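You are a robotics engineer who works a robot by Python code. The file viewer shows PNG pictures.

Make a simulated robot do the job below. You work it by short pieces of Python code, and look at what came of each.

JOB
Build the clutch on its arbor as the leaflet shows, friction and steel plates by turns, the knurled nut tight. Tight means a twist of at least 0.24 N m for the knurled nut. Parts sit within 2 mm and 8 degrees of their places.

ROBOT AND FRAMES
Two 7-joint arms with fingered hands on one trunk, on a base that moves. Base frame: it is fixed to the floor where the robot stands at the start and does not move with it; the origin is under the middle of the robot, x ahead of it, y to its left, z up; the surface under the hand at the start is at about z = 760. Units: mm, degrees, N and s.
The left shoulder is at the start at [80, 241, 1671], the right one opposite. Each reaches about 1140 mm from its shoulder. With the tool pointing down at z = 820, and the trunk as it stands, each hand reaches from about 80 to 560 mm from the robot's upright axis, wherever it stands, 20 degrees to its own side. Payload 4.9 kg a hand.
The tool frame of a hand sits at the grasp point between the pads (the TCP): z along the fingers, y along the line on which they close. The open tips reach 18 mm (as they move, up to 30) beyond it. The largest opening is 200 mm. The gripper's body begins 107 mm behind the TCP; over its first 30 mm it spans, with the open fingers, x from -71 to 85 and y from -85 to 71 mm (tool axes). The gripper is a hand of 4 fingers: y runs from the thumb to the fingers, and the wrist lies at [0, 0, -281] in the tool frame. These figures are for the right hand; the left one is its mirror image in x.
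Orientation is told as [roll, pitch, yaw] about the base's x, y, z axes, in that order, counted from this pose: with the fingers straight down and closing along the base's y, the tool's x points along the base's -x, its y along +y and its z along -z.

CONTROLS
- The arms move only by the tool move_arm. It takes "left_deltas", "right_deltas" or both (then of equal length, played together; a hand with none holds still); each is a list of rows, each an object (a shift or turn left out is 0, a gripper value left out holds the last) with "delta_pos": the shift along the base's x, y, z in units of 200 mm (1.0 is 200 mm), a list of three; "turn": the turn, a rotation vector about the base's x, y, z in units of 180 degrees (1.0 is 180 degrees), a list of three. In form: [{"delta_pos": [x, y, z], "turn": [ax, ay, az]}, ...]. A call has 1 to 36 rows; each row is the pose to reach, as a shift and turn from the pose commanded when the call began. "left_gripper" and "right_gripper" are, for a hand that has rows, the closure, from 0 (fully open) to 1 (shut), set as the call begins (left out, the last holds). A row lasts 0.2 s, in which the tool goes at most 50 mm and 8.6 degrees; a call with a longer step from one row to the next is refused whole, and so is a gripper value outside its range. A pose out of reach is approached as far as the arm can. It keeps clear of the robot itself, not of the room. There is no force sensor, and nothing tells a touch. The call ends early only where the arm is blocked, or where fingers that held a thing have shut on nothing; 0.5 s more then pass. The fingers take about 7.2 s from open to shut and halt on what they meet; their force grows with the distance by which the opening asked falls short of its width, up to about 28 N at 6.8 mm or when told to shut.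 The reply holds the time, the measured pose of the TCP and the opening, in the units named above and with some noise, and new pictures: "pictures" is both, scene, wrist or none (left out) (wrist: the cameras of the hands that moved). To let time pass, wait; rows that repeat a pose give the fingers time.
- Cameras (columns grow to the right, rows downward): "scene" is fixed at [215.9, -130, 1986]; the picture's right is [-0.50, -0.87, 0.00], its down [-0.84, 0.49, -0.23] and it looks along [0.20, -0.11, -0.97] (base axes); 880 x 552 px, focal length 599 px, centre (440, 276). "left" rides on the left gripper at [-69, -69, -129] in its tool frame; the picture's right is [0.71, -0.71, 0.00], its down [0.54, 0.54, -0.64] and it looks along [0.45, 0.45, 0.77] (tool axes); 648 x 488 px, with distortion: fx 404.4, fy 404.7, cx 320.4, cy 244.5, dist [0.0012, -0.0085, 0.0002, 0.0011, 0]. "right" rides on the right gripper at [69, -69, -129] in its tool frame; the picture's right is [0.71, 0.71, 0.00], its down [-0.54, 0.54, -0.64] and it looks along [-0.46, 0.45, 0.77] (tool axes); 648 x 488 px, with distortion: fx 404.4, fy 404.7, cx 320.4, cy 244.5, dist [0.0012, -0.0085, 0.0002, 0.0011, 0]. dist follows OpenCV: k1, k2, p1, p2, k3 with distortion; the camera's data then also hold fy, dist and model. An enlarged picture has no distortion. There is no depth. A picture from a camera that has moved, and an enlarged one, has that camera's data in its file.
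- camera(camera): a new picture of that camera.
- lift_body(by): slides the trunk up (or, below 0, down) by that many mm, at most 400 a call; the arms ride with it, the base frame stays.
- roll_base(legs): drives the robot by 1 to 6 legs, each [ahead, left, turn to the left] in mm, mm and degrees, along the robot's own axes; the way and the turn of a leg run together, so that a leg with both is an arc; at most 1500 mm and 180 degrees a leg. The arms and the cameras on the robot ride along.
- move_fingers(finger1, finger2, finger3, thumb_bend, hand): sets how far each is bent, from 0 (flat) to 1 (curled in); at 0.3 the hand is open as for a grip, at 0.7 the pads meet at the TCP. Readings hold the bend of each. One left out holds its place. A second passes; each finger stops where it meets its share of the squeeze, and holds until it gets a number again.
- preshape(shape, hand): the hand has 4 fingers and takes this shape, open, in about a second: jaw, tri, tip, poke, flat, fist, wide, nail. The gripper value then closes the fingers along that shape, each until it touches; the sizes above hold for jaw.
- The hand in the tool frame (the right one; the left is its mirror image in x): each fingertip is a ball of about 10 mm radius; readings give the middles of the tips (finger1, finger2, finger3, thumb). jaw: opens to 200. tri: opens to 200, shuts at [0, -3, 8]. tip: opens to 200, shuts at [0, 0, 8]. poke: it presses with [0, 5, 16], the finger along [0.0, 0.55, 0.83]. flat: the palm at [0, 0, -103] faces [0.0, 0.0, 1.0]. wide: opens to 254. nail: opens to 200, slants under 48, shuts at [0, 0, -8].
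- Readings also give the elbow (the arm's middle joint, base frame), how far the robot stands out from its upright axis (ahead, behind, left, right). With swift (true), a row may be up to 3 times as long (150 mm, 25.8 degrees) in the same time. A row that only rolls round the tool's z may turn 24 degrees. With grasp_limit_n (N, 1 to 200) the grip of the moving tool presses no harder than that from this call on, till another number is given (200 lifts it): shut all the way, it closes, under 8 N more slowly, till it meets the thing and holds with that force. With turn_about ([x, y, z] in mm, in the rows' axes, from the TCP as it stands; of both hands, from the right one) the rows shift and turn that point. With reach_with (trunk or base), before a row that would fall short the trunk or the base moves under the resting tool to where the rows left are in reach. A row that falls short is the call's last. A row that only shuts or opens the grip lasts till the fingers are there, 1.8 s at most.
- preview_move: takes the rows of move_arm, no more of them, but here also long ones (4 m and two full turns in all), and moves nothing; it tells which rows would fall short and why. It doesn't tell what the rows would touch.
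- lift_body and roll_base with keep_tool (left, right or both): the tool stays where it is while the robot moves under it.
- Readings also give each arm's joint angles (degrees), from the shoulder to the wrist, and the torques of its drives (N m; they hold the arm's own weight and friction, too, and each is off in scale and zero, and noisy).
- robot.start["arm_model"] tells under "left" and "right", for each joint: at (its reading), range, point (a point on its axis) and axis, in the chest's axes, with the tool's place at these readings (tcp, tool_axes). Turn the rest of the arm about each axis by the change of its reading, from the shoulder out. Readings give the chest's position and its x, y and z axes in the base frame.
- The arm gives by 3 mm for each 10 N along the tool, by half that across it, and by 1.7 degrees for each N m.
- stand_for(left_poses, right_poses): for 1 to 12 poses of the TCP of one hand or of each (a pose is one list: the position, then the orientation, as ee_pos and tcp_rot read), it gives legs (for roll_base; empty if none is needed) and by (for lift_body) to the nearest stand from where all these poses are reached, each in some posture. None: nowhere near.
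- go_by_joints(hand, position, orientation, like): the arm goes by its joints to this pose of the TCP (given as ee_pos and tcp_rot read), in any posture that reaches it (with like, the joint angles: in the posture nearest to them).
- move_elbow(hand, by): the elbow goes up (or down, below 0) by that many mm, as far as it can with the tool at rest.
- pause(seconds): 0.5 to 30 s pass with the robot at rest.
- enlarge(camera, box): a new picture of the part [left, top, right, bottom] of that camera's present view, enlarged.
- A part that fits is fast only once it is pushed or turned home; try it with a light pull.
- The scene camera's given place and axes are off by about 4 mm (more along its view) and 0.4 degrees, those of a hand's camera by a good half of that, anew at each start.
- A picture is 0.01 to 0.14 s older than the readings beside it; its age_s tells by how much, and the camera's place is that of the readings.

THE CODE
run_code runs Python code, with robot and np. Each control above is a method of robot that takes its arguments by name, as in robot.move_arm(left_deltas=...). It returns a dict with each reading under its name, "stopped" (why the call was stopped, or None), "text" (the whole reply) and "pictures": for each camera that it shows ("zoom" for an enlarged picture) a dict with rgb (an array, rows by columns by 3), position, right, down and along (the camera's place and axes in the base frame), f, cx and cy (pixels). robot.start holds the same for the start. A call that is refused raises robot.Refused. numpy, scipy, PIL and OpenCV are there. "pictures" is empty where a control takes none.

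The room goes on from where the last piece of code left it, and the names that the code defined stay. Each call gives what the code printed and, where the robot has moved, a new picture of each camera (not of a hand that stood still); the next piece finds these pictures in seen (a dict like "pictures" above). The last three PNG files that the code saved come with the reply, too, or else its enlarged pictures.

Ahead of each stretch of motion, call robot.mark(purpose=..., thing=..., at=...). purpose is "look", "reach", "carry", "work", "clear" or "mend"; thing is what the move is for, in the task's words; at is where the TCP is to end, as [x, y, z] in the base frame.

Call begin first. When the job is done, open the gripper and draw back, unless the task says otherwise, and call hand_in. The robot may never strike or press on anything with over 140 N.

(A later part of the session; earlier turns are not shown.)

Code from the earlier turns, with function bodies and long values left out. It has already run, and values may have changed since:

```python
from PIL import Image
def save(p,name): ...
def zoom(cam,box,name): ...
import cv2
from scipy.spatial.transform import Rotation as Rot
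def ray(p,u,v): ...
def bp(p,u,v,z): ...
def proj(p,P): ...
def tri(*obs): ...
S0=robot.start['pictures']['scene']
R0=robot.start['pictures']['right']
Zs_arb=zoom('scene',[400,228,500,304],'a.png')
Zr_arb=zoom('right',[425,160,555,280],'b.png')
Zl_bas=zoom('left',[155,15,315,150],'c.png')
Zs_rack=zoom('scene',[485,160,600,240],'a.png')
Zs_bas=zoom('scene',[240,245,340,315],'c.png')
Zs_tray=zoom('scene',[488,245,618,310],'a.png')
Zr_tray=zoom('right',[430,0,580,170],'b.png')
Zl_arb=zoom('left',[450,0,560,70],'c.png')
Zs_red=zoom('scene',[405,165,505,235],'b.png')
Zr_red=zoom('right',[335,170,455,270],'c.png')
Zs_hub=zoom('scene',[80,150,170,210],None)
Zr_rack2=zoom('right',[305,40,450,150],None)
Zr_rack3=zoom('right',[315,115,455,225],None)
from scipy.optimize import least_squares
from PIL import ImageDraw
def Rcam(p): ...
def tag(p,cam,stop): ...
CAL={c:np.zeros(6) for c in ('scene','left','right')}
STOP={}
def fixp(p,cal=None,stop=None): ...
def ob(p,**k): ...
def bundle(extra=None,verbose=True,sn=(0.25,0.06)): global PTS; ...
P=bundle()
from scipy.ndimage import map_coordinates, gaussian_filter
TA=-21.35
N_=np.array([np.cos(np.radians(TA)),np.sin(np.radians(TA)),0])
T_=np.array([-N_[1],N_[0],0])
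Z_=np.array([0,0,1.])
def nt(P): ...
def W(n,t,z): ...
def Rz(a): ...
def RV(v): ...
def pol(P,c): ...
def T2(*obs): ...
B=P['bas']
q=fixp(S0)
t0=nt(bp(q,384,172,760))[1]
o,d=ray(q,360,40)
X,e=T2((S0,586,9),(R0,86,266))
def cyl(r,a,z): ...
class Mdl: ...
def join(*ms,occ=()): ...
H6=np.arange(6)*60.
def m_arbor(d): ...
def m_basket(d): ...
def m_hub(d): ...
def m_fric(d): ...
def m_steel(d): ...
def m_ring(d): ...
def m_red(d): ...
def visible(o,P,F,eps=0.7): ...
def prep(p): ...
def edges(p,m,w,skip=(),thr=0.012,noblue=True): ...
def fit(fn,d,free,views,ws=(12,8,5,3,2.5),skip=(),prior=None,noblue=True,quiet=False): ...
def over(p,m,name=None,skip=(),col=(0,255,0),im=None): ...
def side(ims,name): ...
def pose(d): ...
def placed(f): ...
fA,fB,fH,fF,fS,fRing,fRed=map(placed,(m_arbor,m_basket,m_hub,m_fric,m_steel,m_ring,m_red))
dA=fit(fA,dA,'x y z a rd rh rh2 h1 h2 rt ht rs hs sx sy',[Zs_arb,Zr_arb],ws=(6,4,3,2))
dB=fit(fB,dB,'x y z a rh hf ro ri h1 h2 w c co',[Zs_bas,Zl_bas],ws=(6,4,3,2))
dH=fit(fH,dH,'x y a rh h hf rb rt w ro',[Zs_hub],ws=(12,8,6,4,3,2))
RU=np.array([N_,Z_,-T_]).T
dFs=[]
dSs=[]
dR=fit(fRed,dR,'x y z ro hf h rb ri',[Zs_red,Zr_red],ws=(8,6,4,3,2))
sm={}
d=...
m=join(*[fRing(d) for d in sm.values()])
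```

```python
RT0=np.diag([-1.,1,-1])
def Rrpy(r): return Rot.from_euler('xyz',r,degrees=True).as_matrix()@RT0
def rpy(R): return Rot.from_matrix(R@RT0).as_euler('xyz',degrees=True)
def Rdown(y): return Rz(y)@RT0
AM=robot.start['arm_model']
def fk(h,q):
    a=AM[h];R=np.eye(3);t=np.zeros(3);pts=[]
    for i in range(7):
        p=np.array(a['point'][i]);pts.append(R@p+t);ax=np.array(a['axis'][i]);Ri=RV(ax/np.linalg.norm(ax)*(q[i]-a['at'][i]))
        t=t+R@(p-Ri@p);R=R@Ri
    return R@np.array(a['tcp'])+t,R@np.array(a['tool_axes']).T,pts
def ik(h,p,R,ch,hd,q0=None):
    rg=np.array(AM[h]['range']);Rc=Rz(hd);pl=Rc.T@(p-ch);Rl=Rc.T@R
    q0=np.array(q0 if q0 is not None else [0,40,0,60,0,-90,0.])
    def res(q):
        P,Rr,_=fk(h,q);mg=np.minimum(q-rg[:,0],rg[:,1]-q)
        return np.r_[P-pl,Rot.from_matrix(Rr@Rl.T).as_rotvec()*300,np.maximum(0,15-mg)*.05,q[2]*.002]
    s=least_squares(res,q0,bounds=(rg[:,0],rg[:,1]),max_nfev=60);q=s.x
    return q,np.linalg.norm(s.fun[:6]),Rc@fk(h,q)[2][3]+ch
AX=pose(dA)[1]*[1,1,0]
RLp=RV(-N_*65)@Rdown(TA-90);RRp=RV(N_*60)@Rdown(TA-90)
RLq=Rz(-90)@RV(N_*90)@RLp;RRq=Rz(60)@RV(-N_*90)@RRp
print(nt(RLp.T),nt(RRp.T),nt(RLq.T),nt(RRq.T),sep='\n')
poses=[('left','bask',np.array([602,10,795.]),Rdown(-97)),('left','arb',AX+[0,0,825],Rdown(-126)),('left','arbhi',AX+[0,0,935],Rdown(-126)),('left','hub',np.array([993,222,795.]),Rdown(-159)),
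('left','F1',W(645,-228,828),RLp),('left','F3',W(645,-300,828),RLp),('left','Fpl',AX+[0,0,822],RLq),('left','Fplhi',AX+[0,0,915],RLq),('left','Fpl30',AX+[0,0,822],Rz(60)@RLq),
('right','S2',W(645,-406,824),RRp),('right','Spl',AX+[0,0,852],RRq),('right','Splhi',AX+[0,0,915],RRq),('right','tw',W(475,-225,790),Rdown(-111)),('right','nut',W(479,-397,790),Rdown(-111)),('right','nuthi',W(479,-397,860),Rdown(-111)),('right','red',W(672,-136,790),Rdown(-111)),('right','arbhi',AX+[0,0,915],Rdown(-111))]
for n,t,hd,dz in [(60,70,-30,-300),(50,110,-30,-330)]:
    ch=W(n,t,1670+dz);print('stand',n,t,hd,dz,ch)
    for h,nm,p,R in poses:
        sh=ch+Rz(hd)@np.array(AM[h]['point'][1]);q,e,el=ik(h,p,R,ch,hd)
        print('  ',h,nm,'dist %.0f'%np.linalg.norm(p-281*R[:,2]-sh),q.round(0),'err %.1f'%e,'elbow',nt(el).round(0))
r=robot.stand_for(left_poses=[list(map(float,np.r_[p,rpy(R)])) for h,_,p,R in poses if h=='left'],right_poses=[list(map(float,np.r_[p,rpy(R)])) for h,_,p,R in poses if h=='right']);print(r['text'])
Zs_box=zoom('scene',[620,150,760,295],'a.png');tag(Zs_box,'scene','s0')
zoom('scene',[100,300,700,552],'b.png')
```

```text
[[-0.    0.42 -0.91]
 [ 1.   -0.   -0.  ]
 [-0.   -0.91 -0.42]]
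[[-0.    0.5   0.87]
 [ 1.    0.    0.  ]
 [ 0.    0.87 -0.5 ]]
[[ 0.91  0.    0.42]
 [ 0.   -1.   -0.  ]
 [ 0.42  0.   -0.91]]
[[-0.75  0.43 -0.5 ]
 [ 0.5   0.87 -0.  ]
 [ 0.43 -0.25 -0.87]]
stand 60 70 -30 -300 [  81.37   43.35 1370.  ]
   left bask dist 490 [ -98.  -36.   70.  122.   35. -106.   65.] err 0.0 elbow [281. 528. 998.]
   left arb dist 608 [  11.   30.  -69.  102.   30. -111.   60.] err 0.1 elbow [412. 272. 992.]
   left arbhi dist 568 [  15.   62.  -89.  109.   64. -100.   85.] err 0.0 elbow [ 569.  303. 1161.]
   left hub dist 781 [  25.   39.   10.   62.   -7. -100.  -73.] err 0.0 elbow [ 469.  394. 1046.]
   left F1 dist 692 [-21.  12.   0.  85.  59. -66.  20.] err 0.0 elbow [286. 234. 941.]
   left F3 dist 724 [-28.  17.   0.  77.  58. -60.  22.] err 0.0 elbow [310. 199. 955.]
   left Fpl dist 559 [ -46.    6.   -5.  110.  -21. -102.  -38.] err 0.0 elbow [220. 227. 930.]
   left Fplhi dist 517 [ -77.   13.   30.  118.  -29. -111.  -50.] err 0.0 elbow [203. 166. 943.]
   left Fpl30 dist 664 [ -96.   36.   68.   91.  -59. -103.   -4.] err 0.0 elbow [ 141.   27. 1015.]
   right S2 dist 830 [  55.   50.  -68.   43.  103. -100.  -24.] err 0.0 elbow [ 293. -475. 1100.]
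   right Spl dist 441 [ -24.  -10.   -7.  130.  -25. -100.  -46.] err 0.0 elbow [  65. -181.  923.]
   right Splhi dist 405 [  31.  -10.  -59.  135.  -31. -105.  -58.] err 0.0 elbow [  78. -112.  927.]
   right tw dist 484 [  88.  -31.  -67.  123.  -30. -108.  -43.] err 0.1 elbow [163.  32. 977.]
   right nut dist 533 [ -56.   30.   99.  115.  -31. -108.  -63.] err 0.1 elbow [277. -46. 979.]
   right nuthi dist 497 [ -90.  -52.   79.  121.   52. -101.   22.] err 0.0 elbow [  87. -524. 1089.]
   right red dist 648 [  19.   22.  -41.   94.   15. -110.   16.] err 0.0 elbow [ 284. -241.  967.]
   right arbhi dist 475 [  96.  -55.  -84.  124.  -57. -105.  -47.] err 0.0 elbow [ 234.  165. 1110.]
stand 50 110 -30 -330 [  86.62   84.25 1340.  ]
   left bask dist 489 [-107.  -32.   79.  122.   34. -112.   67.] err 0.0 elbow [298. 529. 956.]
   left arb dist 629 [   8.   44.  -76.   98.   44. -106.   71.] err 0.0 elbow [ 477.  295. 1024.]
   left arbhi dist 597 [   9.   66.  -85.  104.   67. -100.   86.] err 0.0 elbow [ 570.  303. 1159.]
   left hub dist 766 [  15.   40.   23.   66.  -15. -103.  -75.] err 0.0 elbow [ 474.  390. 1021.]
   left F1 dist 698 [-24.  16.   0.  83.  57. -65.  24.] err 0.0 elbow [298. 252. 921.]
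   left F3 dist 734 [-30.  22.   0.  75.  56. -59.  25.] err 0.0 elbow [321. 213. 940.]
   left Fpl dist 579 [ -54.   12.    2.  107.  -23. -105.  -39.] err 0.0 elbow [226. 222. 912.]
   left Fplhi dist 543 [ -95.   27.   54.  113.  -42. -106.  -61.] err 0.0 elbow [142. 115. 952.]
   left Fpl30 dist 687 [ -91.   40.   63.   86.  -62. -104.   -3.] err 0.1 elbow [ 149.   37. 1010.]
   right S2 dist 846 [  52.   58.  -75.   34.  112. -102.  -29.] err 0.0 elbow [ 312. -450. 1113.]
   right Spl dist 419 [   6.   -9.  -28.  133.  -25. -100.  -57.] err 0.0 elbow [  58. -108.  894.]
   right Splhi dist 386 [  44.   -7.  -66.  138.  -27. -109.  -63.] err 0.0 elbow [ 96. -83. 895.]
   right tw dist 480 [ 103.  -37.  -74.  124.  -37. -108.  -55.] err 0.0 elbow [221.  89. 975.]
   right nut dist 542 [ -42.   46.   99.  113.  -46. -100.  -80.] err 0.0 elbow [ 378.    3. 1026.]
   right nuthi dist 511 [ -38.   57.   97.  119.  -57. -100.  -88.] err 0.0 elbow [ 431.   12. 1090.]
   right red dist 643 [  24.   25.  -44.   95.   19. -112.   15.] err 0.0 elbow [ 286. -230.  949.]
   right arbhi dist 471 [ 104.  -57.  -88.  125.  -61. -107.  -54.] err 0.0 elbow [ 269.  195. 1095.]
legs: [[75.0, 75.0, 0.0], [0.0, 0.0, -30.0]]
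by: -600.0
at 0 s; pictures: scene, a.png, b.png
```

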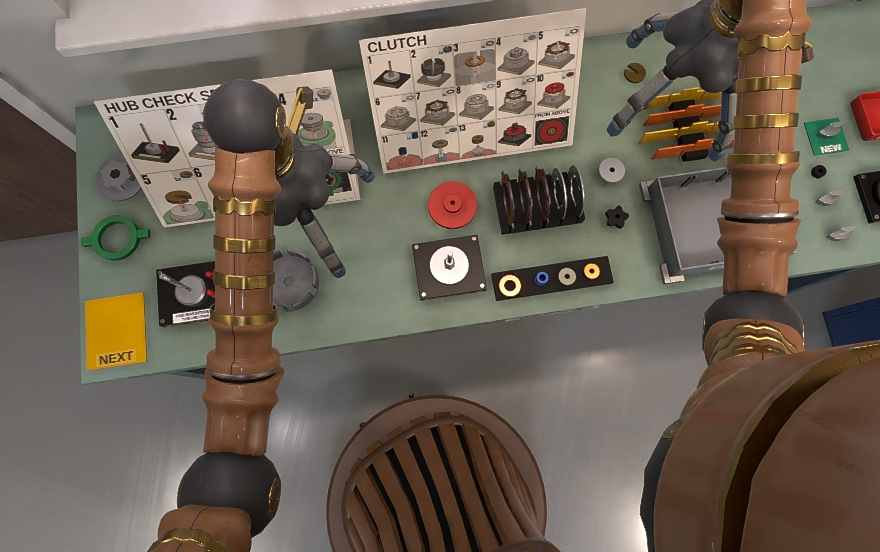

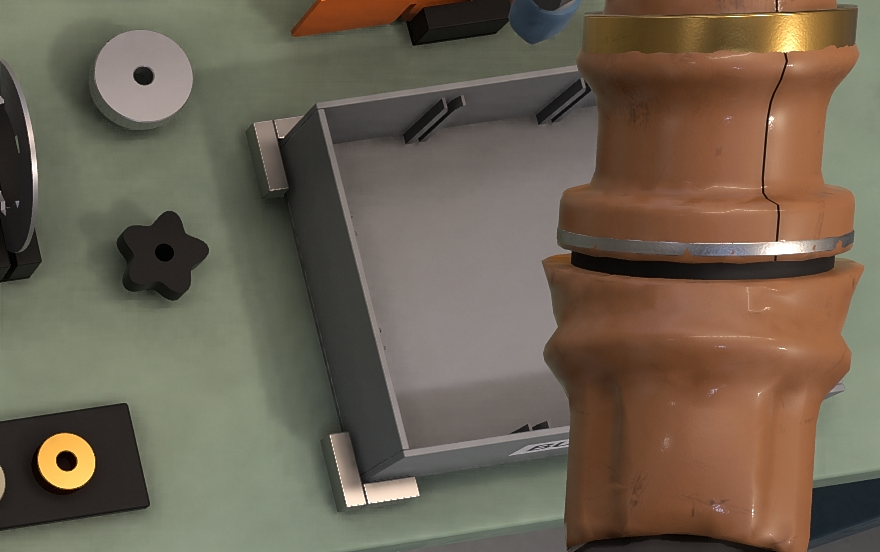

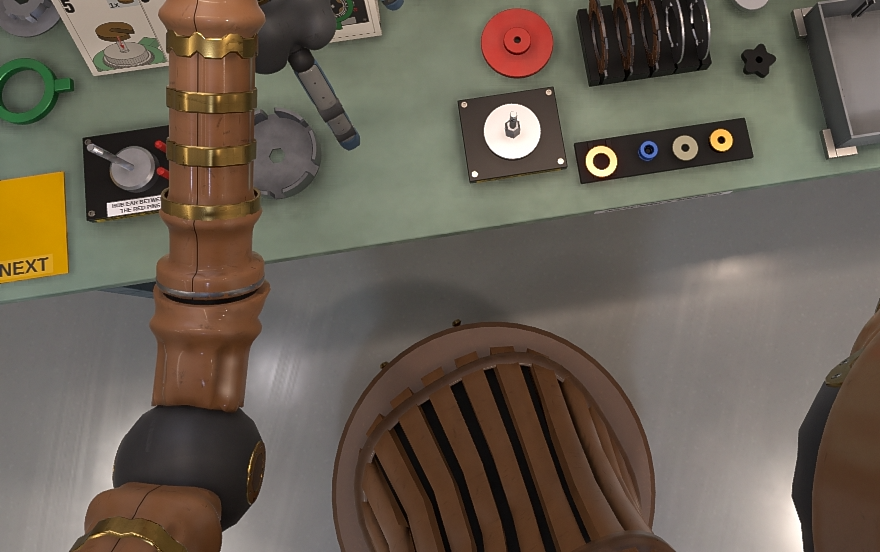

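```python
robot.mark(purpose='reach',thing='clutch basket',at=[602,10,795])
r=robot.roll_base(legs=[[73,129,-30]]);print(r['text'])
r=robot.lift_body(by=-180);print(r['text'])
LAST=r
```

```text
time_s: 2.4
left_ee_pos: [554.7, -274.0, 1122.3]
left_tcp_rot: [0.1, 0.1, -30.0]
left_finger_gap: 199.8
left_shape: jaw
left_bend: [0.3, 0.3, 0.3, 0.3]
left_fingertips: [[-110.2, -0.3, 8.5], [0.2, 109.6, 8.9], [110.0, 0.0, 8.0], [0.5, -109.8, 7.6]]
left_joint angles: [-34.5, 22.3, 0.1, 92.1, 0.0, -114.3, 124.4]
left_joint torques: [-2.77, 30.79, -0.65, 10.21, -0.21, -0.13, 0.15]
left_elbow: [380.3, 85.5, 1273.2]
right_ee_pos: [147.2, -706.1, 1155.2]
right_tcp_rot: [0.1, 0.1, -30.0]
right_finger_gap: 200.2
right_shape: jaw
right_bend: [0.3, 0.3, 0.3, 0.3]
right_fingertips: [[108.8, 0.5, 7.9], [0.1, 109.4, 7.3], [-108.4, -0.3, 8.3], [-0.5, -110.1, 7.4]]
right_joint angles: [92.5, 29.7, -56.6, 100.9, 27.3, -115.5, -117.2]
right_joint torques: [0.4, 31.01, 5.01, 15.45, -0.39, 0.33, -0.07]
right_elbow: [-48.3, -365.0, 1292.0]
trunk travel left (down, up): [-688.0, 152.0]
robot x, y, heading: [101.7, 106.8, -30.1]
stands out: [700.0, 300.0, 346.0, 802.0]
chest position: [106.6, 99.0, 1671.1]
chest axes: [[0.866, -0.5, -0.0032], [0.5, 0.866, 0.0023], [0.0016, -0.0036, 1.0]]
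time_s: 5.2
left_ee_pos: [552.3, -273.1, 944.8]
left_tcp_rot: [0.1, 0.1, -30.0]
left_finger_gap: 199.8
left_shape: jaw
left_bend: [0.3, 0.3, 0.3, 0.3]
left_fingertips: [[-110.2, -0.3, 8.5], [0.2, 109.6, 8.9], [110.0, 0.0, 8.0], [0.5, -109.8, 7.6]]
left_joint angles: [-34.5, 22.4, 0.1, 92.1, 0.0, -114.4, 124.5]
left_joint torques: [-2.45, 30.11, -0.75, 10.21, -0.21, -0.05, 0.1]
left_elbow: [383.3, 85.8, 1093.9]
right_ee_pos: [146.3, -708.0, 975.0]
right_tcp_rot: [0.1, 0.1, -30.0]
right_finger_gap: 200.2
right_shape: jaw
right_bend: [0.3, 0.3, 0.3, 0.3]
right_fingertips: [[108.8, 0.5, 7.9], [0.1, 109.4, 7.3], [-108.4, -0.3, 8.3], [-0.5, -110.1, 7.4]]
right_joint angles: [92.4, 29.8, -56.4, 100.8, 27.3, -115.6, -117.2]
right_joint torques: [-0.03, 29.87, 4.74, 15.48, -0.52, 0.35, -0.04]
right_elbow: [-49.2, -362.8, 1115.0]
trunk travel left (down, up): [-508.0, 332.0]
robot x, y, heading: [101.8, 106.8, -30.1]
stands out: [700.0, 300.0, 346.0, 802.0]
chest position: [105.3, 100.2, 1488.7]
chest axes: [[0.866, -0.5, -0.0029], [0.5001, 0.866, 0.0027], [0.0012, -0.0037, 1.0]]
at 5 s; pictures: scene, right, left
```

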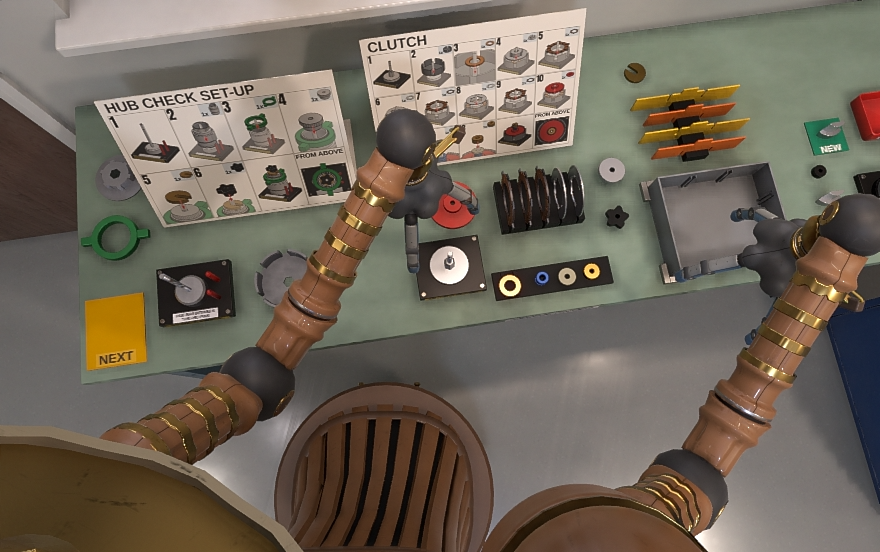

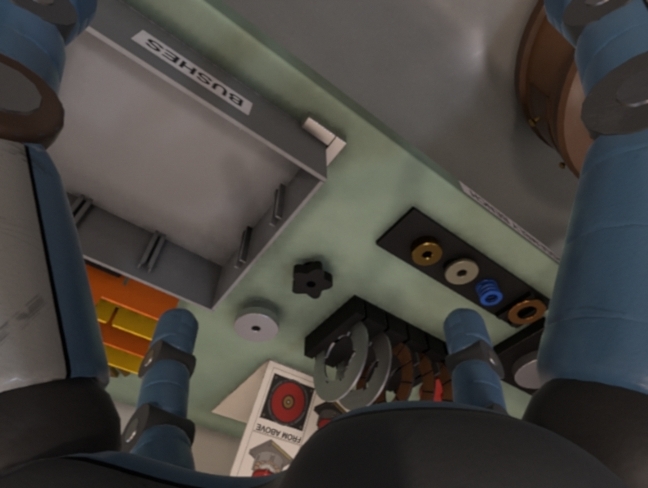

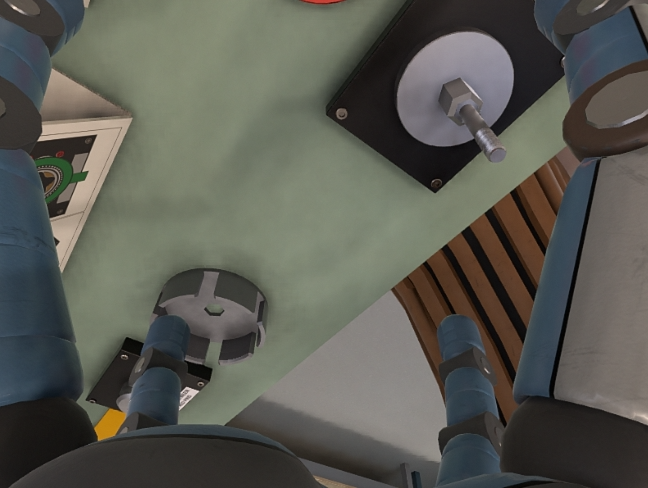

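```python
STN={'left':1,'right':1}
def snap(cam,Pw=None,half=60,box=None,name=None):
    """enlarged picture round a point (half: mm) or of a box"""
    st='s0' if cam=='scene' else cam[0]+str(STN[cam])
    if box is None:
        p=S0 if cam=='scene' else tag(robot.camera(camera=cam)['pictures'][cam],cam,st)
        if Pw is None:
            if cam=='scene': p=tag(robot.camera(camera=cam)['pictures'][cam],cam,st)
            if name: save(p,name)
            return p
        q=fixp(p);u,v=proj(q,Pw)[0];s=half*p['f']/((np.array(Pw)-q['position'])@q['along']);Hh,Ww=p['rgb'].shape[:2]
        s=min(s,Hh/2);sx=s*Ww/Hh;u=np.clip(u,sx,Ww-sx);v=np.clip(v,s,Hh-s)
        box=[max(0,u-sx),max(0,v-s),min(Ww,u+sx),min(Hh,v+s)]
    return tag(zoom(cam,box,name),cam,st)
OBJ={};ITEMS=[]
def addobj(n,fn,d,free,skip=(),noblue=True): OBJ[n]=dict(fn=fn,d=dict(d),free=free.split(),skip=skip,noblue=noblue)
def additem(p,n,pre='x y z',ws=(16,10,6,4,2.5),m=None):
    o=OBJ[n];d=fit(o['fn'],o['d'],pre,[p],ws=ws,skip=o['skip'],noblue=o['noblue'],quiet=True) if pre else o['d']
    e=edges(p,o['fn'](d),2.5,o['skip'],noblue=o['noblue'])
    ITEMS[:]=[it for it in ITEMS if not(it['p'] is p and it['n']==n)];ITEMS.append(dict(p=p,n=n,e=e))
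    if pre: print('  item',p['stop'],n,'shift',pose(d)[1]-pose(o['d'])[1],'inl',d['_in'],'of',len(e[3]))
    return d
SN=np.array([.25]*3+[.06]*3)
def gba(iters=4,redo=True,show=None,only=None):
    cams=['scene','left','right'];its=[it for it in ITEMS]
    stops=sorted({it['p']['stop'] for it in its}-{'s0'});idx={};k=0
    for c in cams+stops: idx[c]=k;k+=6
    for n,o in OBJ.items(): idx['o'+n]=k;k+=len(o['free'])
    for s in stops: STOP.setdefault(s,np.zeros(6))
    for itn in range(iters):
        Hm=np.zeros((k,k));g=np.zeros(k);M={};stat=[]
        for n,o in OBJ.items():
            m=o['fn'](o['d'])
            if itn==0 or 'J' not in o: o['J']=np.stack([(o['fn']({**o['d'],f:o['d'][f]+1e-3}).P-m.P)/1e-3 for f in o['free']],2) if o['free'] else np.zeros((len(m.P),3,0))
            M[n]=m
        for it in its:
            p=it['p'];o=OBJ[it['n']];m=M[it['n']]
            if redo and itn==iters-2: it['e']=edges(p,m,2.5,o['skip'],noblue=o['noblue'])
            i,uv,nv=it['e'][:3]
            if len(i)<5: continue
            q=fixp(p);Pm=m.P[i];r=((proj(q,Pm)-uv)*nv).sum(1)
            Rq=np.array([q['right'],q['down'],q['along']]).T;C=(Pm-q['position'])@Rq
            Jc=np.stack([nv[:,0],nv[:,1],-(nv[:,0]*C[:,0]+nv[:,1]*C[:,1])/C[:,2]],1)*(p['f']/C[:,2:])
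            Je=np.hstack([-Jc,np.radians(np.cross(Jc,C))]);Jo=np.einsum('nk,nkf->nf',Jc@Rq.T,o['J'][i])
            J=[Je,Jo];ii=list(range(idx[p['cam']],idx[p['cam']]+6))+list(range(idx['o'+it['n']],idx['o'+it['n']]+len(o['free'])))
            if p['stop']!='s0': J.append(Je);ii+=list(range(idx[p['stop']],idx[p['stop']]+6))
            J=np.hstack(J);w=1/(1+(r/(3 if itn==0 else .8))**2)/(.25*max(1,len(i)/25))
            if itn==0 and not it.get('seen'): w=w*0+1/(.25*max(1,len(i)/25));it['seen']=1
            Hm[np.ix_(ii,ii)]+=J.T@(J*w[:,None]);g[ii]+=J.T@(w*r);stat.append((p['stop'],it['n'],len(i),round(float(np.median(abs(r))),2)))
        for c in cams+stops:
            sg=np.array([4,4,6,.4,.4,.4]) if c=='scene' else np.array([2.3,2.3,3.5,.23,.23,.23]) if c in cams else SN
            v=CAL[c] if c in cams else STOP[c];j=np.arange(6)+idx[c];Hm[j,j]+=1/sg**2;g[j]+=v/sg**2
        for n,o in OBJ.items():
            j=np.arange(len(o['free']))+idx['o'+n];Hm[j,j]+=1/15**2
        for terms,val,sg in CONS:
            a=np.zeros(k);r=-val
            for n,f,cf in terms: a[idx['o'+n]+OBJ[n]['free'].index(f)]=cf;r+=cf*OBJ[n]['d'][f]
            Hm+=np.outer(a,a)/sg**2;g+=a*r/sg**2
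        dx=-np.linalg.solve(Hm,g)
        for c in cams: CAL[c]=CAL[c]+dx[idx[c]:idx[c]+6]
        for c in stops: STOP[c]=STOP[c]+dx[idx[c]:idx[c]+6]
        for n,o in OBJ.items():
            for j,f in enumerate(o['free']): o['d'][f]=float(o['d'][f]+dx[idx['o'+n]+j])
    sd=np.sqrt(np.diag(np.linalg.inv(Hm)))
    for c in cams: print(c,CAL[c],'sd',sd[idx[c]:idx[c]+6])
    for n,o in OBJ.items():
        if show is None or n in show: print(n,{f:round(o['d'][f],2) for f in o['free']},'sd',sd[idx['o'+n]:idx['o'+n]+3])
    cur=[c[0]+str(STN[c]) for c in STN]
    for s in stops:
        if show is None or s in cur: print(s,STOP[s])
    print([s for s in stat if s[3]>.55 or s[0] in cur])
CAL['scene']=CAL['scene']+STOP['s0'];STOP['s0']=np.zeros(6)
addobj('arb',fA,dA,'x y z a rd rh rh2 h1 h2 rt ht rs hs sx sy')
addobj('bas',fB,dB,'x y z a rh hf ro ri h1 h2 w c')
addobj('hub',fH,dH,'x y z a rh h hf rb rt w ro',skip=('bot',))
dR.update(z=759.,hf=7.2,h=17.4);addobj('red',fRed,dR,'x y h ro hf rb ri',skip=('bot',))
for n in sm: sm[n]['h']={'tw':2,'wa':3,'spr':20,'nut':12}[n];addobj(n,fRing,sm[n],'x y z ro ri',skip=('bot','inb'),noblue=False)
for i,d in enumerate(dFs): d.update(w=6.5,rx=0,ry=0,rz=0);addobj('F%d'%(i+1),fF,d,'x y z ro ri rt w h')
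CONS=[([('hub','z',1),('bas','z',-1)],0,.3)]
for p,ns in [(Zs_arb,['arb']),(Zr_arb,['arb']),(Zs_bas,['bas']),(Zl_bas,['bas']),(Zs_hub,['hub']),(Zs_red,['red']),(Zr_red,['red']),(Zs_tray,list(sm)),(Zr_tray,list(sm)),(Zl_arb,['arb']),(Zs_rack,['F1','F2','F3']),(Zr_rack3,['F1','F2','F3'])]:
    for n in ns: additem(p,n,pre=None)
Zl1a=snap('left',box=[325,5,575,195]);Zl1b=snap('left',box=[140,258,290,372]);Zr1a=snap('right',box=[400,225,555,340]);Zr1b=snap('right',box=[280,280,470,420])
additem(Zl1a,'arb');additem(Zl1b,'bas')
for n in sm: additem(Zr1a,n,pre='x y',ws=(10,6,4,2.5))
gba(6)
def mod(*ns): return join(*[OBJ[n]['fn'](OBJ[n]['d']) for n in ns])
side([over(Zl1a,mod('arb')),over(Zl1b,mod('bas'))],'a.png')
side([over(Zr1a,mod(*sm)),over(Zr1b,join(mod('F1','F2','F3'),*[fS(d) for d in dSs]))],'b.png')
side([Image.fromarray(Zr1a['rgb']),Image.fromarray(Zr1b['rgb'])],'c.png')
R1=snap('right')
for a,b in [((318,103),(212,309)),((404,456),(327,176))]:
    X,e=T2((Zs_box,*a),(R1,*b));print('box',nt(X),e)
```

```text
item l1 arb shift [ 1.26 -3.66  3.73] inl 180 of 218
  item l1 bas shift [-0.44 -2.4   0.77] inl 230 of 318
  item r1 tw shift [ 0.35 -2.18  0.  ] inl 70 of 120
  item r1 spr shift [ 0.16 -2.13  0.  ] inl 113 of 120
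  item r1 wa shift [ 0.78 -1.55  0.  ] inl 118 of 120
  item r1 nut shift [ 0.77 -1.51  0.  ] inl 84 of 120
scene [-2.45  4.25 -0.68 -0.45  0.32  0.12] sd [1.04 1.25 2.36 0.04 0.03 0.03]
left [ 4.4  -0.06  1.11  0.06  0.18  0.02] sd [0.89 1.3  1.52 0.06 0.06 0.06]
right [ 1.63  0.23 -1.38 -0.17  0.04  0.06] sd [1.15 1.3  1.64 0.06 0.06 0.05]
arb {'x': 456.92, 'y': -295.9, 'z': 788.56, 'a': -21.4, 'rd': 39.93, 'rh': 11.52, 'rh2': 8.06, 'h1': 27.55, 'h2': 30.75, 'rt': 3.99, 'ht': 90.73, 'rs': 4.31, 'hs': -11.34, 'sx': 51.03, 'sy': 61.06} sd [0.74 0.86 1.87]
bas {'x': 598.3, 'y': 8.01, 'z': 758.71, 'a': 8.0, 'rh': 11.96, 'hf': 4.91, 'ro': 62.02, 'ri': 55.76, 'h1': 34.98, 'h2': 38.03, 'w': 22.25, 'c': 1.65} sd [0.88 0.91 1.89]
hub {'x': 989.47, 'y': 220.0, 'z': 758.71, 'a': 20.72, 'rh': 11.94, 'h': 22.52, 'hf': 2.48, 'rb': 28.01, 'rt': 32.57, 'w': 4.05, 'ro': 53.03} sd [6.18 2.91 1.91]
red {'x': 572.89, 'y': -372.35, 'h': 19.05, 'ro': 51.92, 'hf': 8.79, 'rb': 19.08, 'ri': 5.42} sd [0.84 0.91 1.88]
tw {'x': 358.56, 'y': -383.65, 'z': 778.09, 'ro': 21.93, 'ri': 12.1} sd [0.7  0.91 1.87]
spr {'x': 338.23, 'y': -448.11, 'z': 787.48, 'ro': 12.2, 'ri': 7.1} sd [0.7  0.96 1.86]
wa {'x': 315.54, 'y': -495.48, 'z': 780.06, 'ro': 18.04, 'ri': 5.48} sd [0.71 1.   1.86]
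nut {'x': 299.32, 'y': -545.46, 'z': 780.94, 'ro': 15.9, 'ri': 5.4} sd [0.71 1.06 1.86]
F1 {'x': 508.99, 'y': -464.37, 'z': 820.76, 'ro': 53.52, 'ri': 35.47, 'rt': 61.88, 'w': 7.05, 'h': 2.02} sd [0.78 0.98 1.84]
F2 {'x': 495.91, 'y': -497.91, 'z': 820.77, 'ro': 53.55, 'ri': 35.65, 'rt': 61.95, 'w': 7.16, 'h': 2.07} sd [0.77 1.01 1.84]
F3 {'x': 482.76, 'y': -531.39, 'z': 820.98, 'ro': 53.69, 'ri': 35.48, 'rt': 61.92, 'w': 7.16, 'h': 2.04} sd [0.76 1.05 1.84]
l0 [ 0.1  -0.03 -0.29  0.06  0.07 -0.02]
l1 [-0.05  0.03  0.3  -0.05 -0.06  0.03]
r0 [ 0.12 -0.05  0.05  0.03 -0.03 -0.02]
r1 [-0.1   0.05 -0.06 -0.04  0.03  0.03]
[('s0', 'arb', 239, 0.61), ('s0', 'tw', 120, 0.64), ('s0', 'wa', 120, 0.58), ('s0', 'nut', 120, 0.95), ('l1', 'arb', 213, 0.27), ('l1', 'bas', 283, 0.25), ('r1', 'tw', 117, 0.52), ('r1', 'spr', 120, 0.31), ('r1', 'wa', 120, 0.26), ('r1', 'nut', 120, 0.52)]
box [ 643.16 -561.75  825.09] [1.22, 1.22]
box [ 443.63 -560.44  826.44] [1.11, 1.11]
at 5 s; pictures: a.png, b.png, c.png
```

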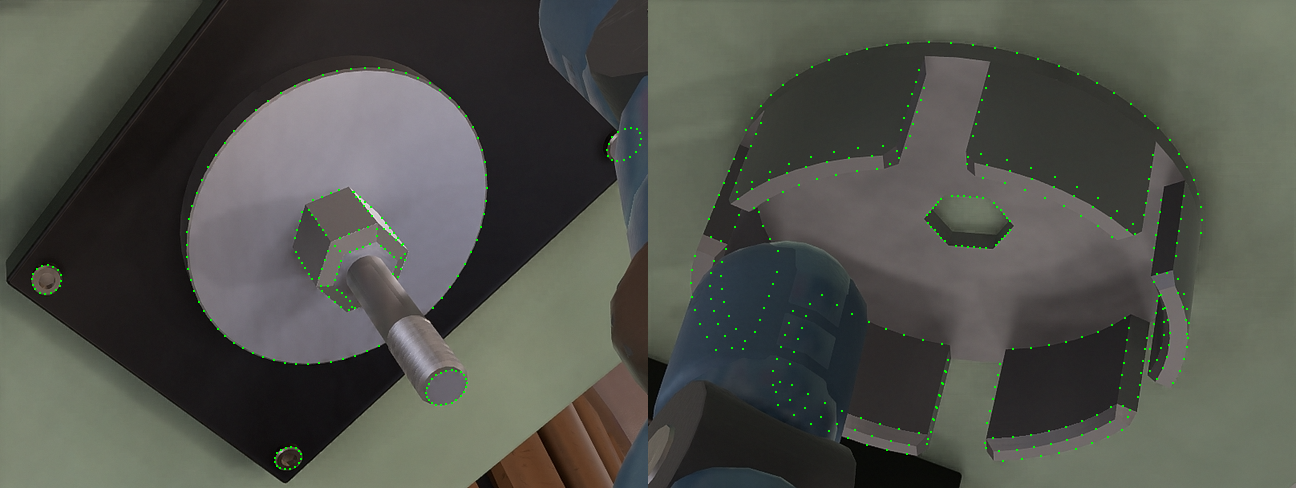

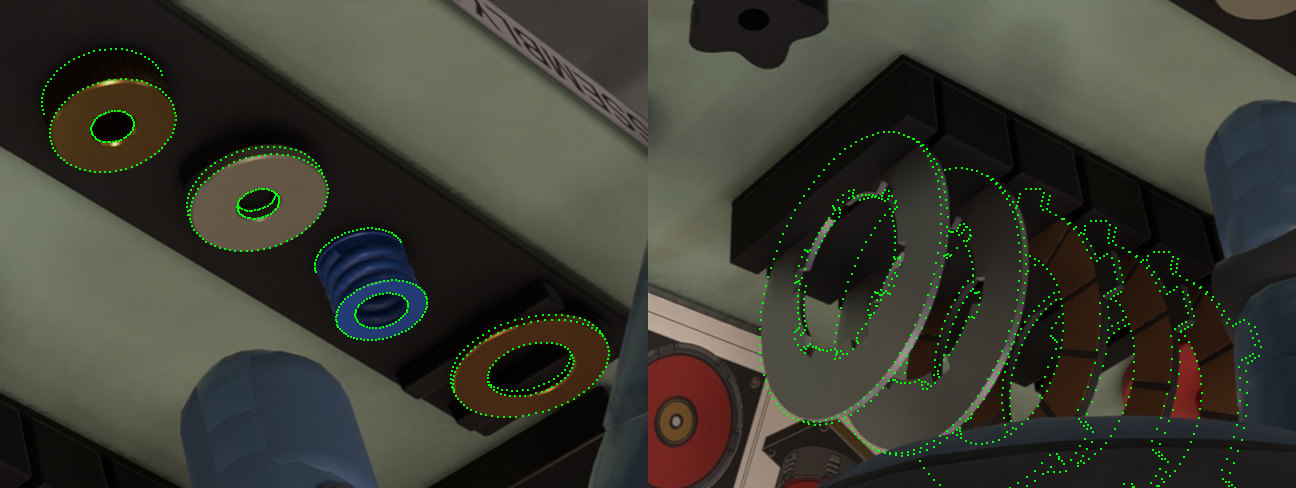

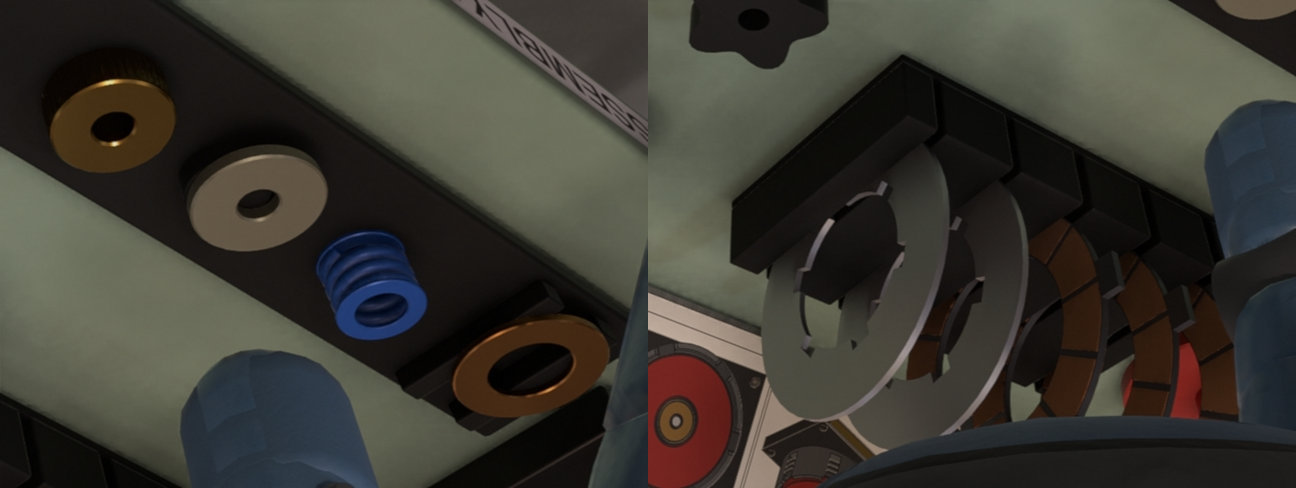

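```python
from scipy.ndimage import gaussian_filter1d
def cur(h): return np.array(LAST[h+'_ee_pos'],float),Rrpy(LAST[h+'_tcp_rot'])
def path(h,wps,v=45.,w=8.,rnd=15.,end=8.,start=12.,p0=None):
    """waypoints (pos,R[,max step]) -> list of poses, corners rounded"""
    p,R=cur(h) if p0 is None else p0;Ps=[p];Rs=[R];V=[v]
    for wp in wps:
        p1=np.array(wp[0],float);R1=R if wp[1] is None else wp[1];rv=Rot.from_matrix(R1@R.T).as_rotvec()
        n=int(max(2,np.ceil(2*max(np.linalg.norm(p1-p),np.degrees(np.linalg.norm(rv))*3))))
        for u in np.arange(1,n+1)/n: Ps.append(p+(p1-p)*u);Rs.append(Rot.from_rotvec(rv*u).as_matrix()@R);V.append(wp[2] if len(wp)>2 else v)
        p,R=p1,R1
    Ps=np.array(Ps);Q=Rot.from_matrix(np.array(Rs)).as_quat()
    for i in range(1,len(Q)):
        if Q[i]@Q[i-1]<0: Q[i]=-Q[i]
    X=np.hstack([Ps,Q])
    if rnd and len(wps)>1:
        k=len(X)-1;Y=np.vstack([2*X[0]-X[k:0:-1],X,2*X[-1]-X[-2::-1]]);Y=gaussian_filter1d(Y,min(rnd,k/4),axis=0,mode='nearest');X=Y[k:2*k+1]
    Ps=X[:,:3];RR=Rot.from_quat(X[:,3:])
    dp=np.linalg.norm(np.diff(Ps,axis=0),axis=1);da=np.degrees((RR[1:]*RR[:-1].inv()).magnitude())
    ds=np.maximum(dp,da*v/w);s=np.cumsum(ds)
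    vv=np.minimum.reduce([np.array(V[1:],float),np.sqrt((start*.6)**2+24*s),np.sqrt((end*.6)**2+16*(s[-1]-s))])
    tt=np.r_[0,np.cumsum(ds/vv+1e-9)];n=int(np.ceil(tt[-1]-1e-6));f=np.interp(np.arange(1,n+1)*tt[-1]/n,tt,np.arange(len(tt)))
    out=[]
    for a in f:
        i=min(int(a),len(X)-2);x=X[i]+(X[i+1]-X[i])*(a-i);out.append((x[:3],Rot.from_quat(x[3:]).as_matrix()))
    return out
def rows(ps,p0,R0): return [dict(delta_pos=[float(x) for x in (p-p0)/200],turn=[float(x) for x in Rot.from_matrix(R@R0.T).as_rotvec()/np.pi]) for p,R in ps]
def show(h):
    r=LAST;print(h,'t',r['time_s'],'pos',r[h+'_ee_pos'],'rot',r[h+'_tcp_rot'],'gap',r[h+'_finger_gap'],'bend',r[h+'_bend'],'\n   tips',r[h+'_fingertips'],'\n   q',r[h+'_joint angles'],'tau',r[h+'_joint torques'],'elbow',nt(r[h+'_elbow']).round(0),'chest',r['chest position'])
def took(r,hs=()):
    global LAST
    LAST=r
    for h in ('left','right'): STN[h]+=1
    if r['stopped']: print('STOPPED',r['stopped'])
    ex=[l for l in r['text'].split('\n') if not l.startswith(('time_s','left_','right_','trunk tr','robot x','stands out','chest '))]
    if ex: print('TEXT',ex)
    for h in hs: show(h)
    return r
def play(left=None,right=None,gl=None,gr=None,quiet=False,**kw):
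    hs={h:list(ps) for h,ps in (('left',left),('right',right)) if ps};n=max(map(len,hs.values()))
    for h in hs: hs[h]+=[hs[h][-1]]*(n-len(hs[h]))
    base={h:cur(h) for h in hs};i=0
    while i<n:
        a=dict(kw)
        for h,ps in hs.items(): a[h+'_deltas']=rows(ps[i:i+36],*base[h]);base[h]=ps[min(n,i+36)-1]
        if i==0:
            if gl is not None: a['left_gripper']=float(np.clip(1-gl/200,0,1))
            if gr is not None: a['right_gripper']=float(np.clip(1-gr/200,0,1))
        r=took(robot.move_arm(**a));i+=36
        if r['stopped']: break
    for h,ps in hs.items():
        p,R=cur(h)
        if not quiet: show(h);print('   rows',n,'miss',p-ps[-1][0],np.degrees(Rot.from_matrix(R@ps[-1][1].T).as_rotvec()))
    return r
def prev(h,ps):
    k=int(np.ceil(len(ps)/36));ps=ps[::-1][::k][::-1]
    r=robot.preview_move(**{h+'_deltas':rows(ps,*cur(h))});print('preview',len(ps),r['text']);return r
def opos(n): return pose(OBJ[n]['d'])[1]
B=opos('bas');YB=OBJ['bas']['d']['a']+15-120
ps=path('left',[([B[0],B[1]-25,885],Rdown(YB+5)),([B[0],B[1],845],Rdown(YB))],rnd=30)
r=prev('left',ps);print({k:v for k,v in r.items() if k!='text'})
```

```text
preview 13 every row is in reach
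left fingertips at the last pose, as now bent (base frame): [[586.0, -100.0, 836.0], [708.0, -4.0, 835.0], [612.0, 119.0, 836.0], [490.0, 23.0, 836.0]]
{'stopped': None, 'every row is in reach': '', 'left fingertips at the last pose, as now bent (base frame)': [[586.0, -100.0, 836.0], [708.0, -4.0, 835.0], [612.0, 119.0, 836.0], [490.0, 23.0, 836.0]], 'pictures': {}}
at 5 s; pictures: scene
```

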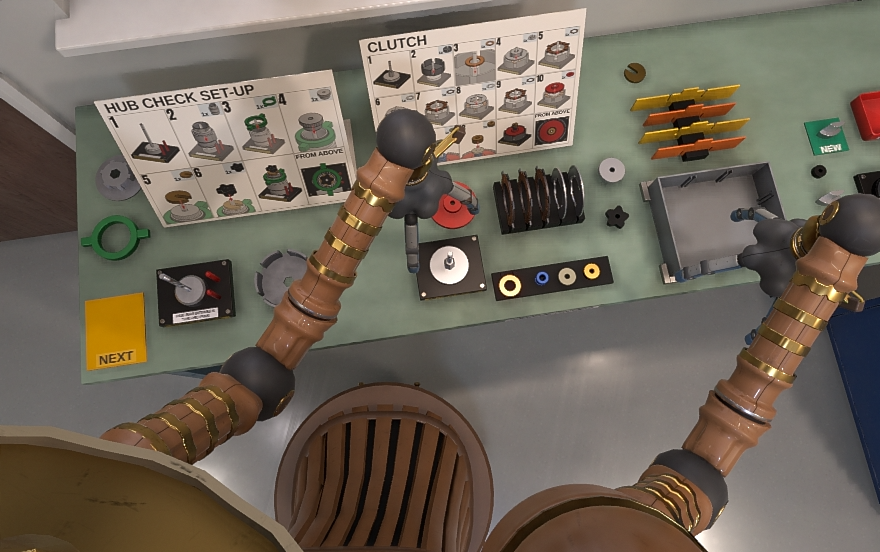

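```python
robot.mark(purpose='reach',thing='clutch basket',at=[float(B[0]),float(B[1]),799])
play(left=ps,gl=150)
Zl2=snap('left',B+[0,0,15],75);Zs2=snap('scene',opos('hub')+[0,0,10],70)
additem(Zl2,'bas');gba(5,show=['arb','bas'])
over(Zl2,mod('bas'),'a.png')
```

```text
TEXT ["left joints allow a turn about the tool's z of: [210.0, -140.0]"]
left t 8.7 pos [600.2, 10.9, 841.6] rot [-0.2, 0.1, -96.6] gap 149.6 bend [0.4, 0.4, 0.4, 0.4] 
   tips [[-84.0, 0.1, 7.5], [0.4, 84.1, 7.8], [83.6, 0.2, 8.4], [0.0, -84.7, 8.1]] 
   q [-14.5, -5.8, 3.9, 113.0, 0.6, -107.2, 34.1] tau [-1.74, 14.14, -0.68, 10.56, -0.09, -0.18, 0.14] elbow [ 170.  367. 1041.] chest [104.5, 101.0, 1490.3]
   rows 13 miss [ 1.9   2.89 -3.4 ] [0.12 0.19 0.4 ]
  item l2 bas shift [ 4.11  2.38 -1.91] inl 296 of 377
scene [-1.92  2.13 -4.49 -0.45  0.32  0.14] sd [0.8  1.07 2.07 0.04 0.03 0.03]
left [ 2.55 -2.29 -0.82  0.11  0.2   0.09] sd [0.41 1.16 1.39 0.06 0.06 0.06]
right [-1.88 -0.64 -3.15 -0.13 -0.05  0.06] sd [0.74 1.27 1.56 0.06 0.06 0.05]
arb {'x': 458.91, 'y': -298.04, 'z': 786.42, 'a': -21.47, 'rd': 40.16, 'rh': 11.58, 'rh2': 8.1, 'h1': 27.77, 'h2': 30.99, 'rt': 4.02, 'ht': 91.32, 'rs': 4.37, 'hs': -11.28, 'sx': 51.28, 'sy': 61.38} sd [0.4  0.4  1.78]
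bas {'x': 601.29, 'y': 7.42, 'z': 756.04, 'a': 8.07, 'rh': 12.03, 'hf': 4.92, 'ro': 62.33, 'ri': 56.01, 'h1': 35.17, 'h2': 38.24, 'w': 22.28, 'c': 1.67} sd [0.35 0.36 1.78]
l2 [ 0.06  0.06 -0.24 -0.02  0.01  0.  ]
[('s0', 'arb', 239, 0.68), ('s0', 'tw', 120, 0.65), ('s0', 'wa', 120, 0.57), ('s0', 'nut', 120, 0.97), ('l2', 'bas', 362, 0.23)]
at 9 s; pictures: scene, left, a.png
```

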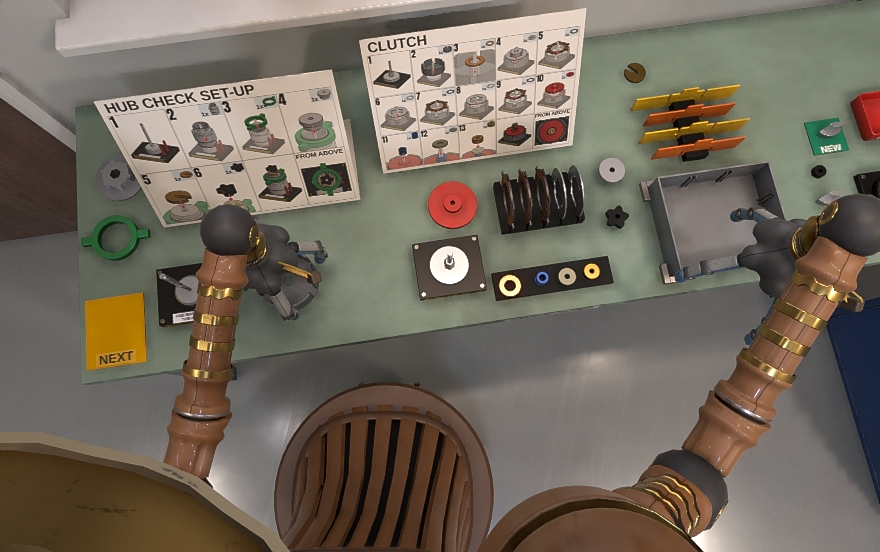

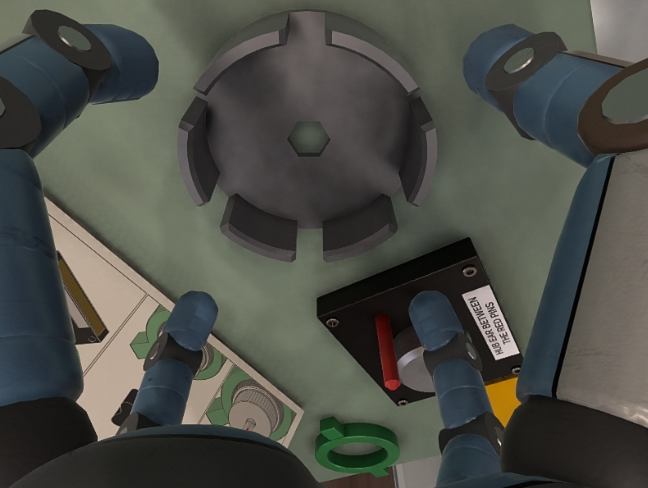

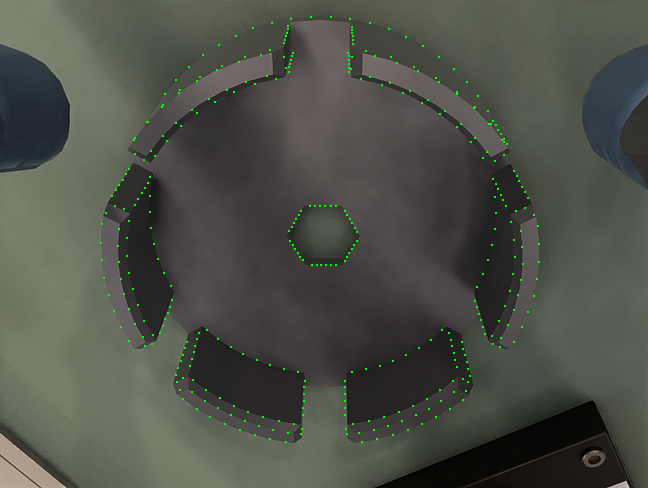

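```python
def tipsW(h): p,R=cur(h);return np.array(LAST[h+'_fingertips'])@R.T+p
def ball(p,c,r=10,n=48):
    o=fixp(p)['position'];d=c-o;L=np.linalg.norm(d);d/=L;a=np.cross(d,[0,0,1.]);a/=np.linalg.norm(a);b=np.cross(d,a)
    m=Mdl();m.arc(r*L/np.sqrt(L*L-r*r),0,n=n);return m.done().at(np.array([a,b,d]).T,c)
def tipviews(h,cam=None,half=20):
    ims=[];zs=[]
    for c in tipsW(h):
        z=snap(cam or h,c,half);zs.append(z);ims.append(over(z,ball(z,c)))
    return zs,ims
zs,ims=tipviews('left');side(ims[:2],'a.png');side(ims[2:],'b.png')
L2=snap('left');p,R=cur('left');print(R.T@(L2['position']-p),R.T@Rcam(L2))
z=snap('scene',cur('left')[0]+[0,0,30],110);over(z,join(*[ball(z,c) for c in tipsW('left')]),'c.png')
```

```text
[ -69.18  -68.72 -128.38] [[ 0.71  0.54  0.45]
 [-0.71  0.54  0.46]
 [ 0.   -0.64  0.77]]
at 9 s; pictures: a.png, b.png, c.png
```

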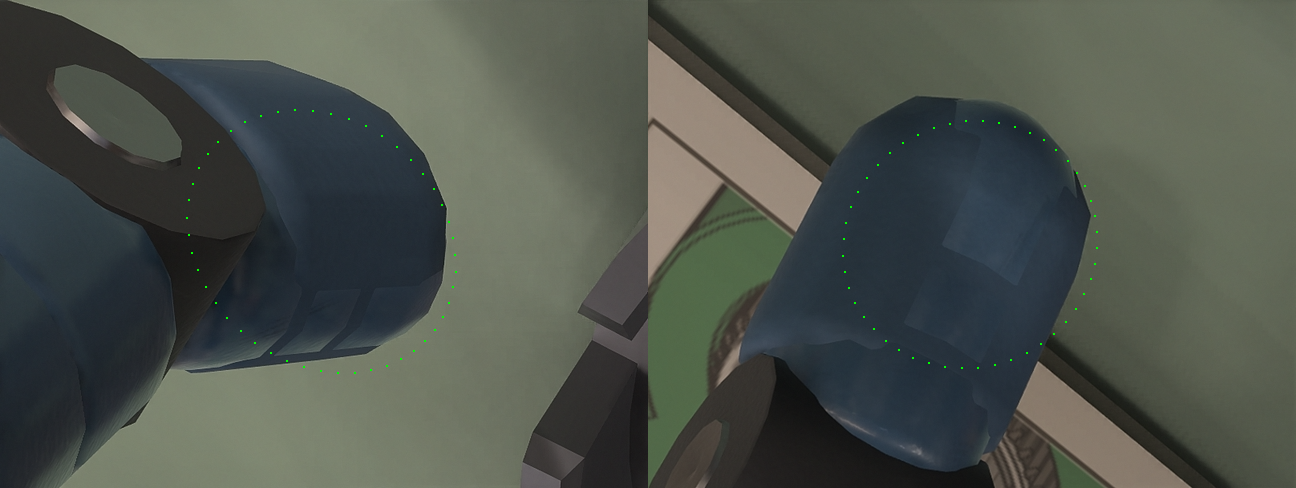

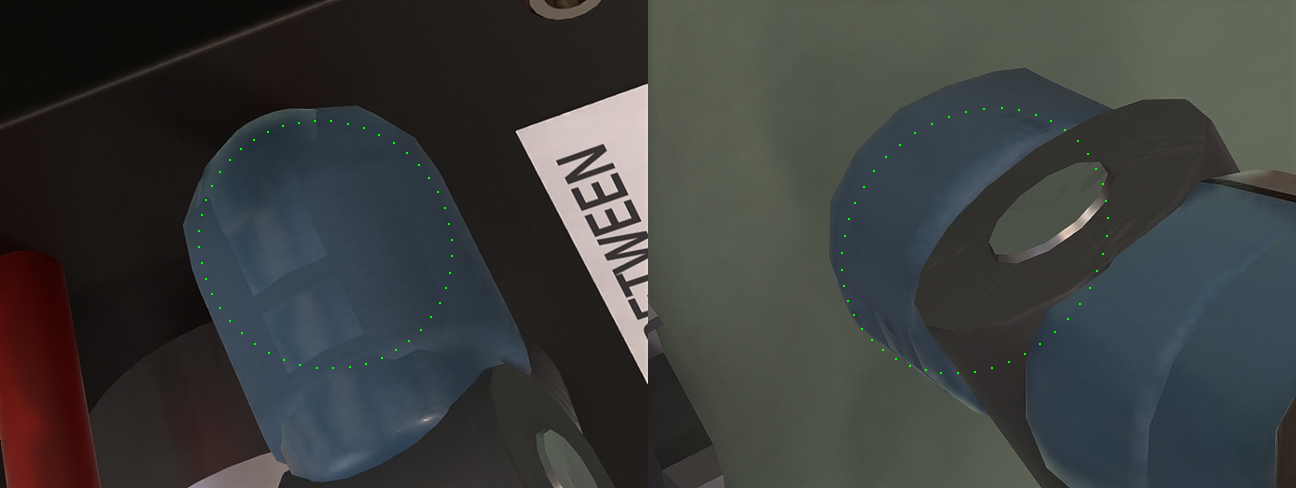

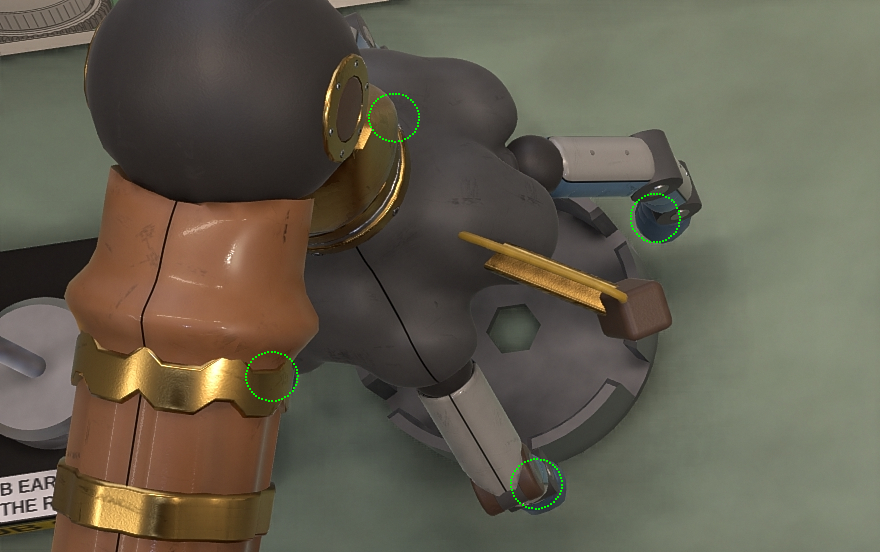

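```python
B=opos('bas');YB=OBJ['bas']['d']['a']+15-120
play(left=path('left',[([B[0],B[1],789],Rdown(YB))]),gl=138)
def grip(h,gap,n=1,**kw):
    a={h+'_deltas':[dict(delta_pos=[0,0,0])]*n,h+'_gripper':float(np.clip(1-gap/200,0,1))};a.update(kw)
    return took(robot.move_arm(**a),[h])
Zl3=snap('left',B+[0,0,15],75);additem(Zl3,'bas')
if np.linalg.norm(cur('left')[0][:2]-B[:2])<2: grip('left',0)
```

```text
TEXT ["left joints allow a turn about the tool's z of: [210.0, -140.0]"]
left t 10.0 pos [601.0, 6.6, 789.5] rot [0.0, 0.2, -97.2] gap 138.0 bend [0.42, 0.42, 0.43, 0.43] 
   tips [[-79.2, 0.1, 7.7], [0.3, 79.2, 8.0], [77.3, -0.1, 8.1], [-0.4, -79.1, 7.9]] 
   q [-14.6, -6.5, 3.4, 106.4, 0.3, -99.8, 34.1] tau [-2.03, 13.83, -0.6, 11.09, -0.1, -0.17, 0.09] elbow [ 165.  370. 1042.] chest [104.5, 101.0, 1490.3]
   rows 4 miss [-0.29 -0.82  0.5 ] [ 0.2  -0.02 -0.27]
  item l3 bas shift [-0.59 -0.59  1.43] inl 294 of 378
TEXT ["left joints allow a turn about the tool's z of: [210.0, -140.0]"]
left t 12.0 pos [599.4, 6.2, 789.7] rot [0.1, 0.2, -97.2] gap 116.0 bend [0.47, 0.47, 0.47, 0.47] 
   tips [[-68.4, 0.0, 8.5], [0.3, 68.0, 7.6], [67.8, 0.1, 8.2], [-0.4, -67.9, 7.7]] 
   q [-14.7, -6.6, 3.4, 106.4, 0.3, -99.6, 34.2] tau [-3.27, 15.62, -1.3, 13.21, 0.14, -0.35, 0.14] elbow [ 163.  368. 1039.] chest [104.7, 101.0, 1490.2]
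at 12 s; pictures: scene, left, 067_zoom.png
```

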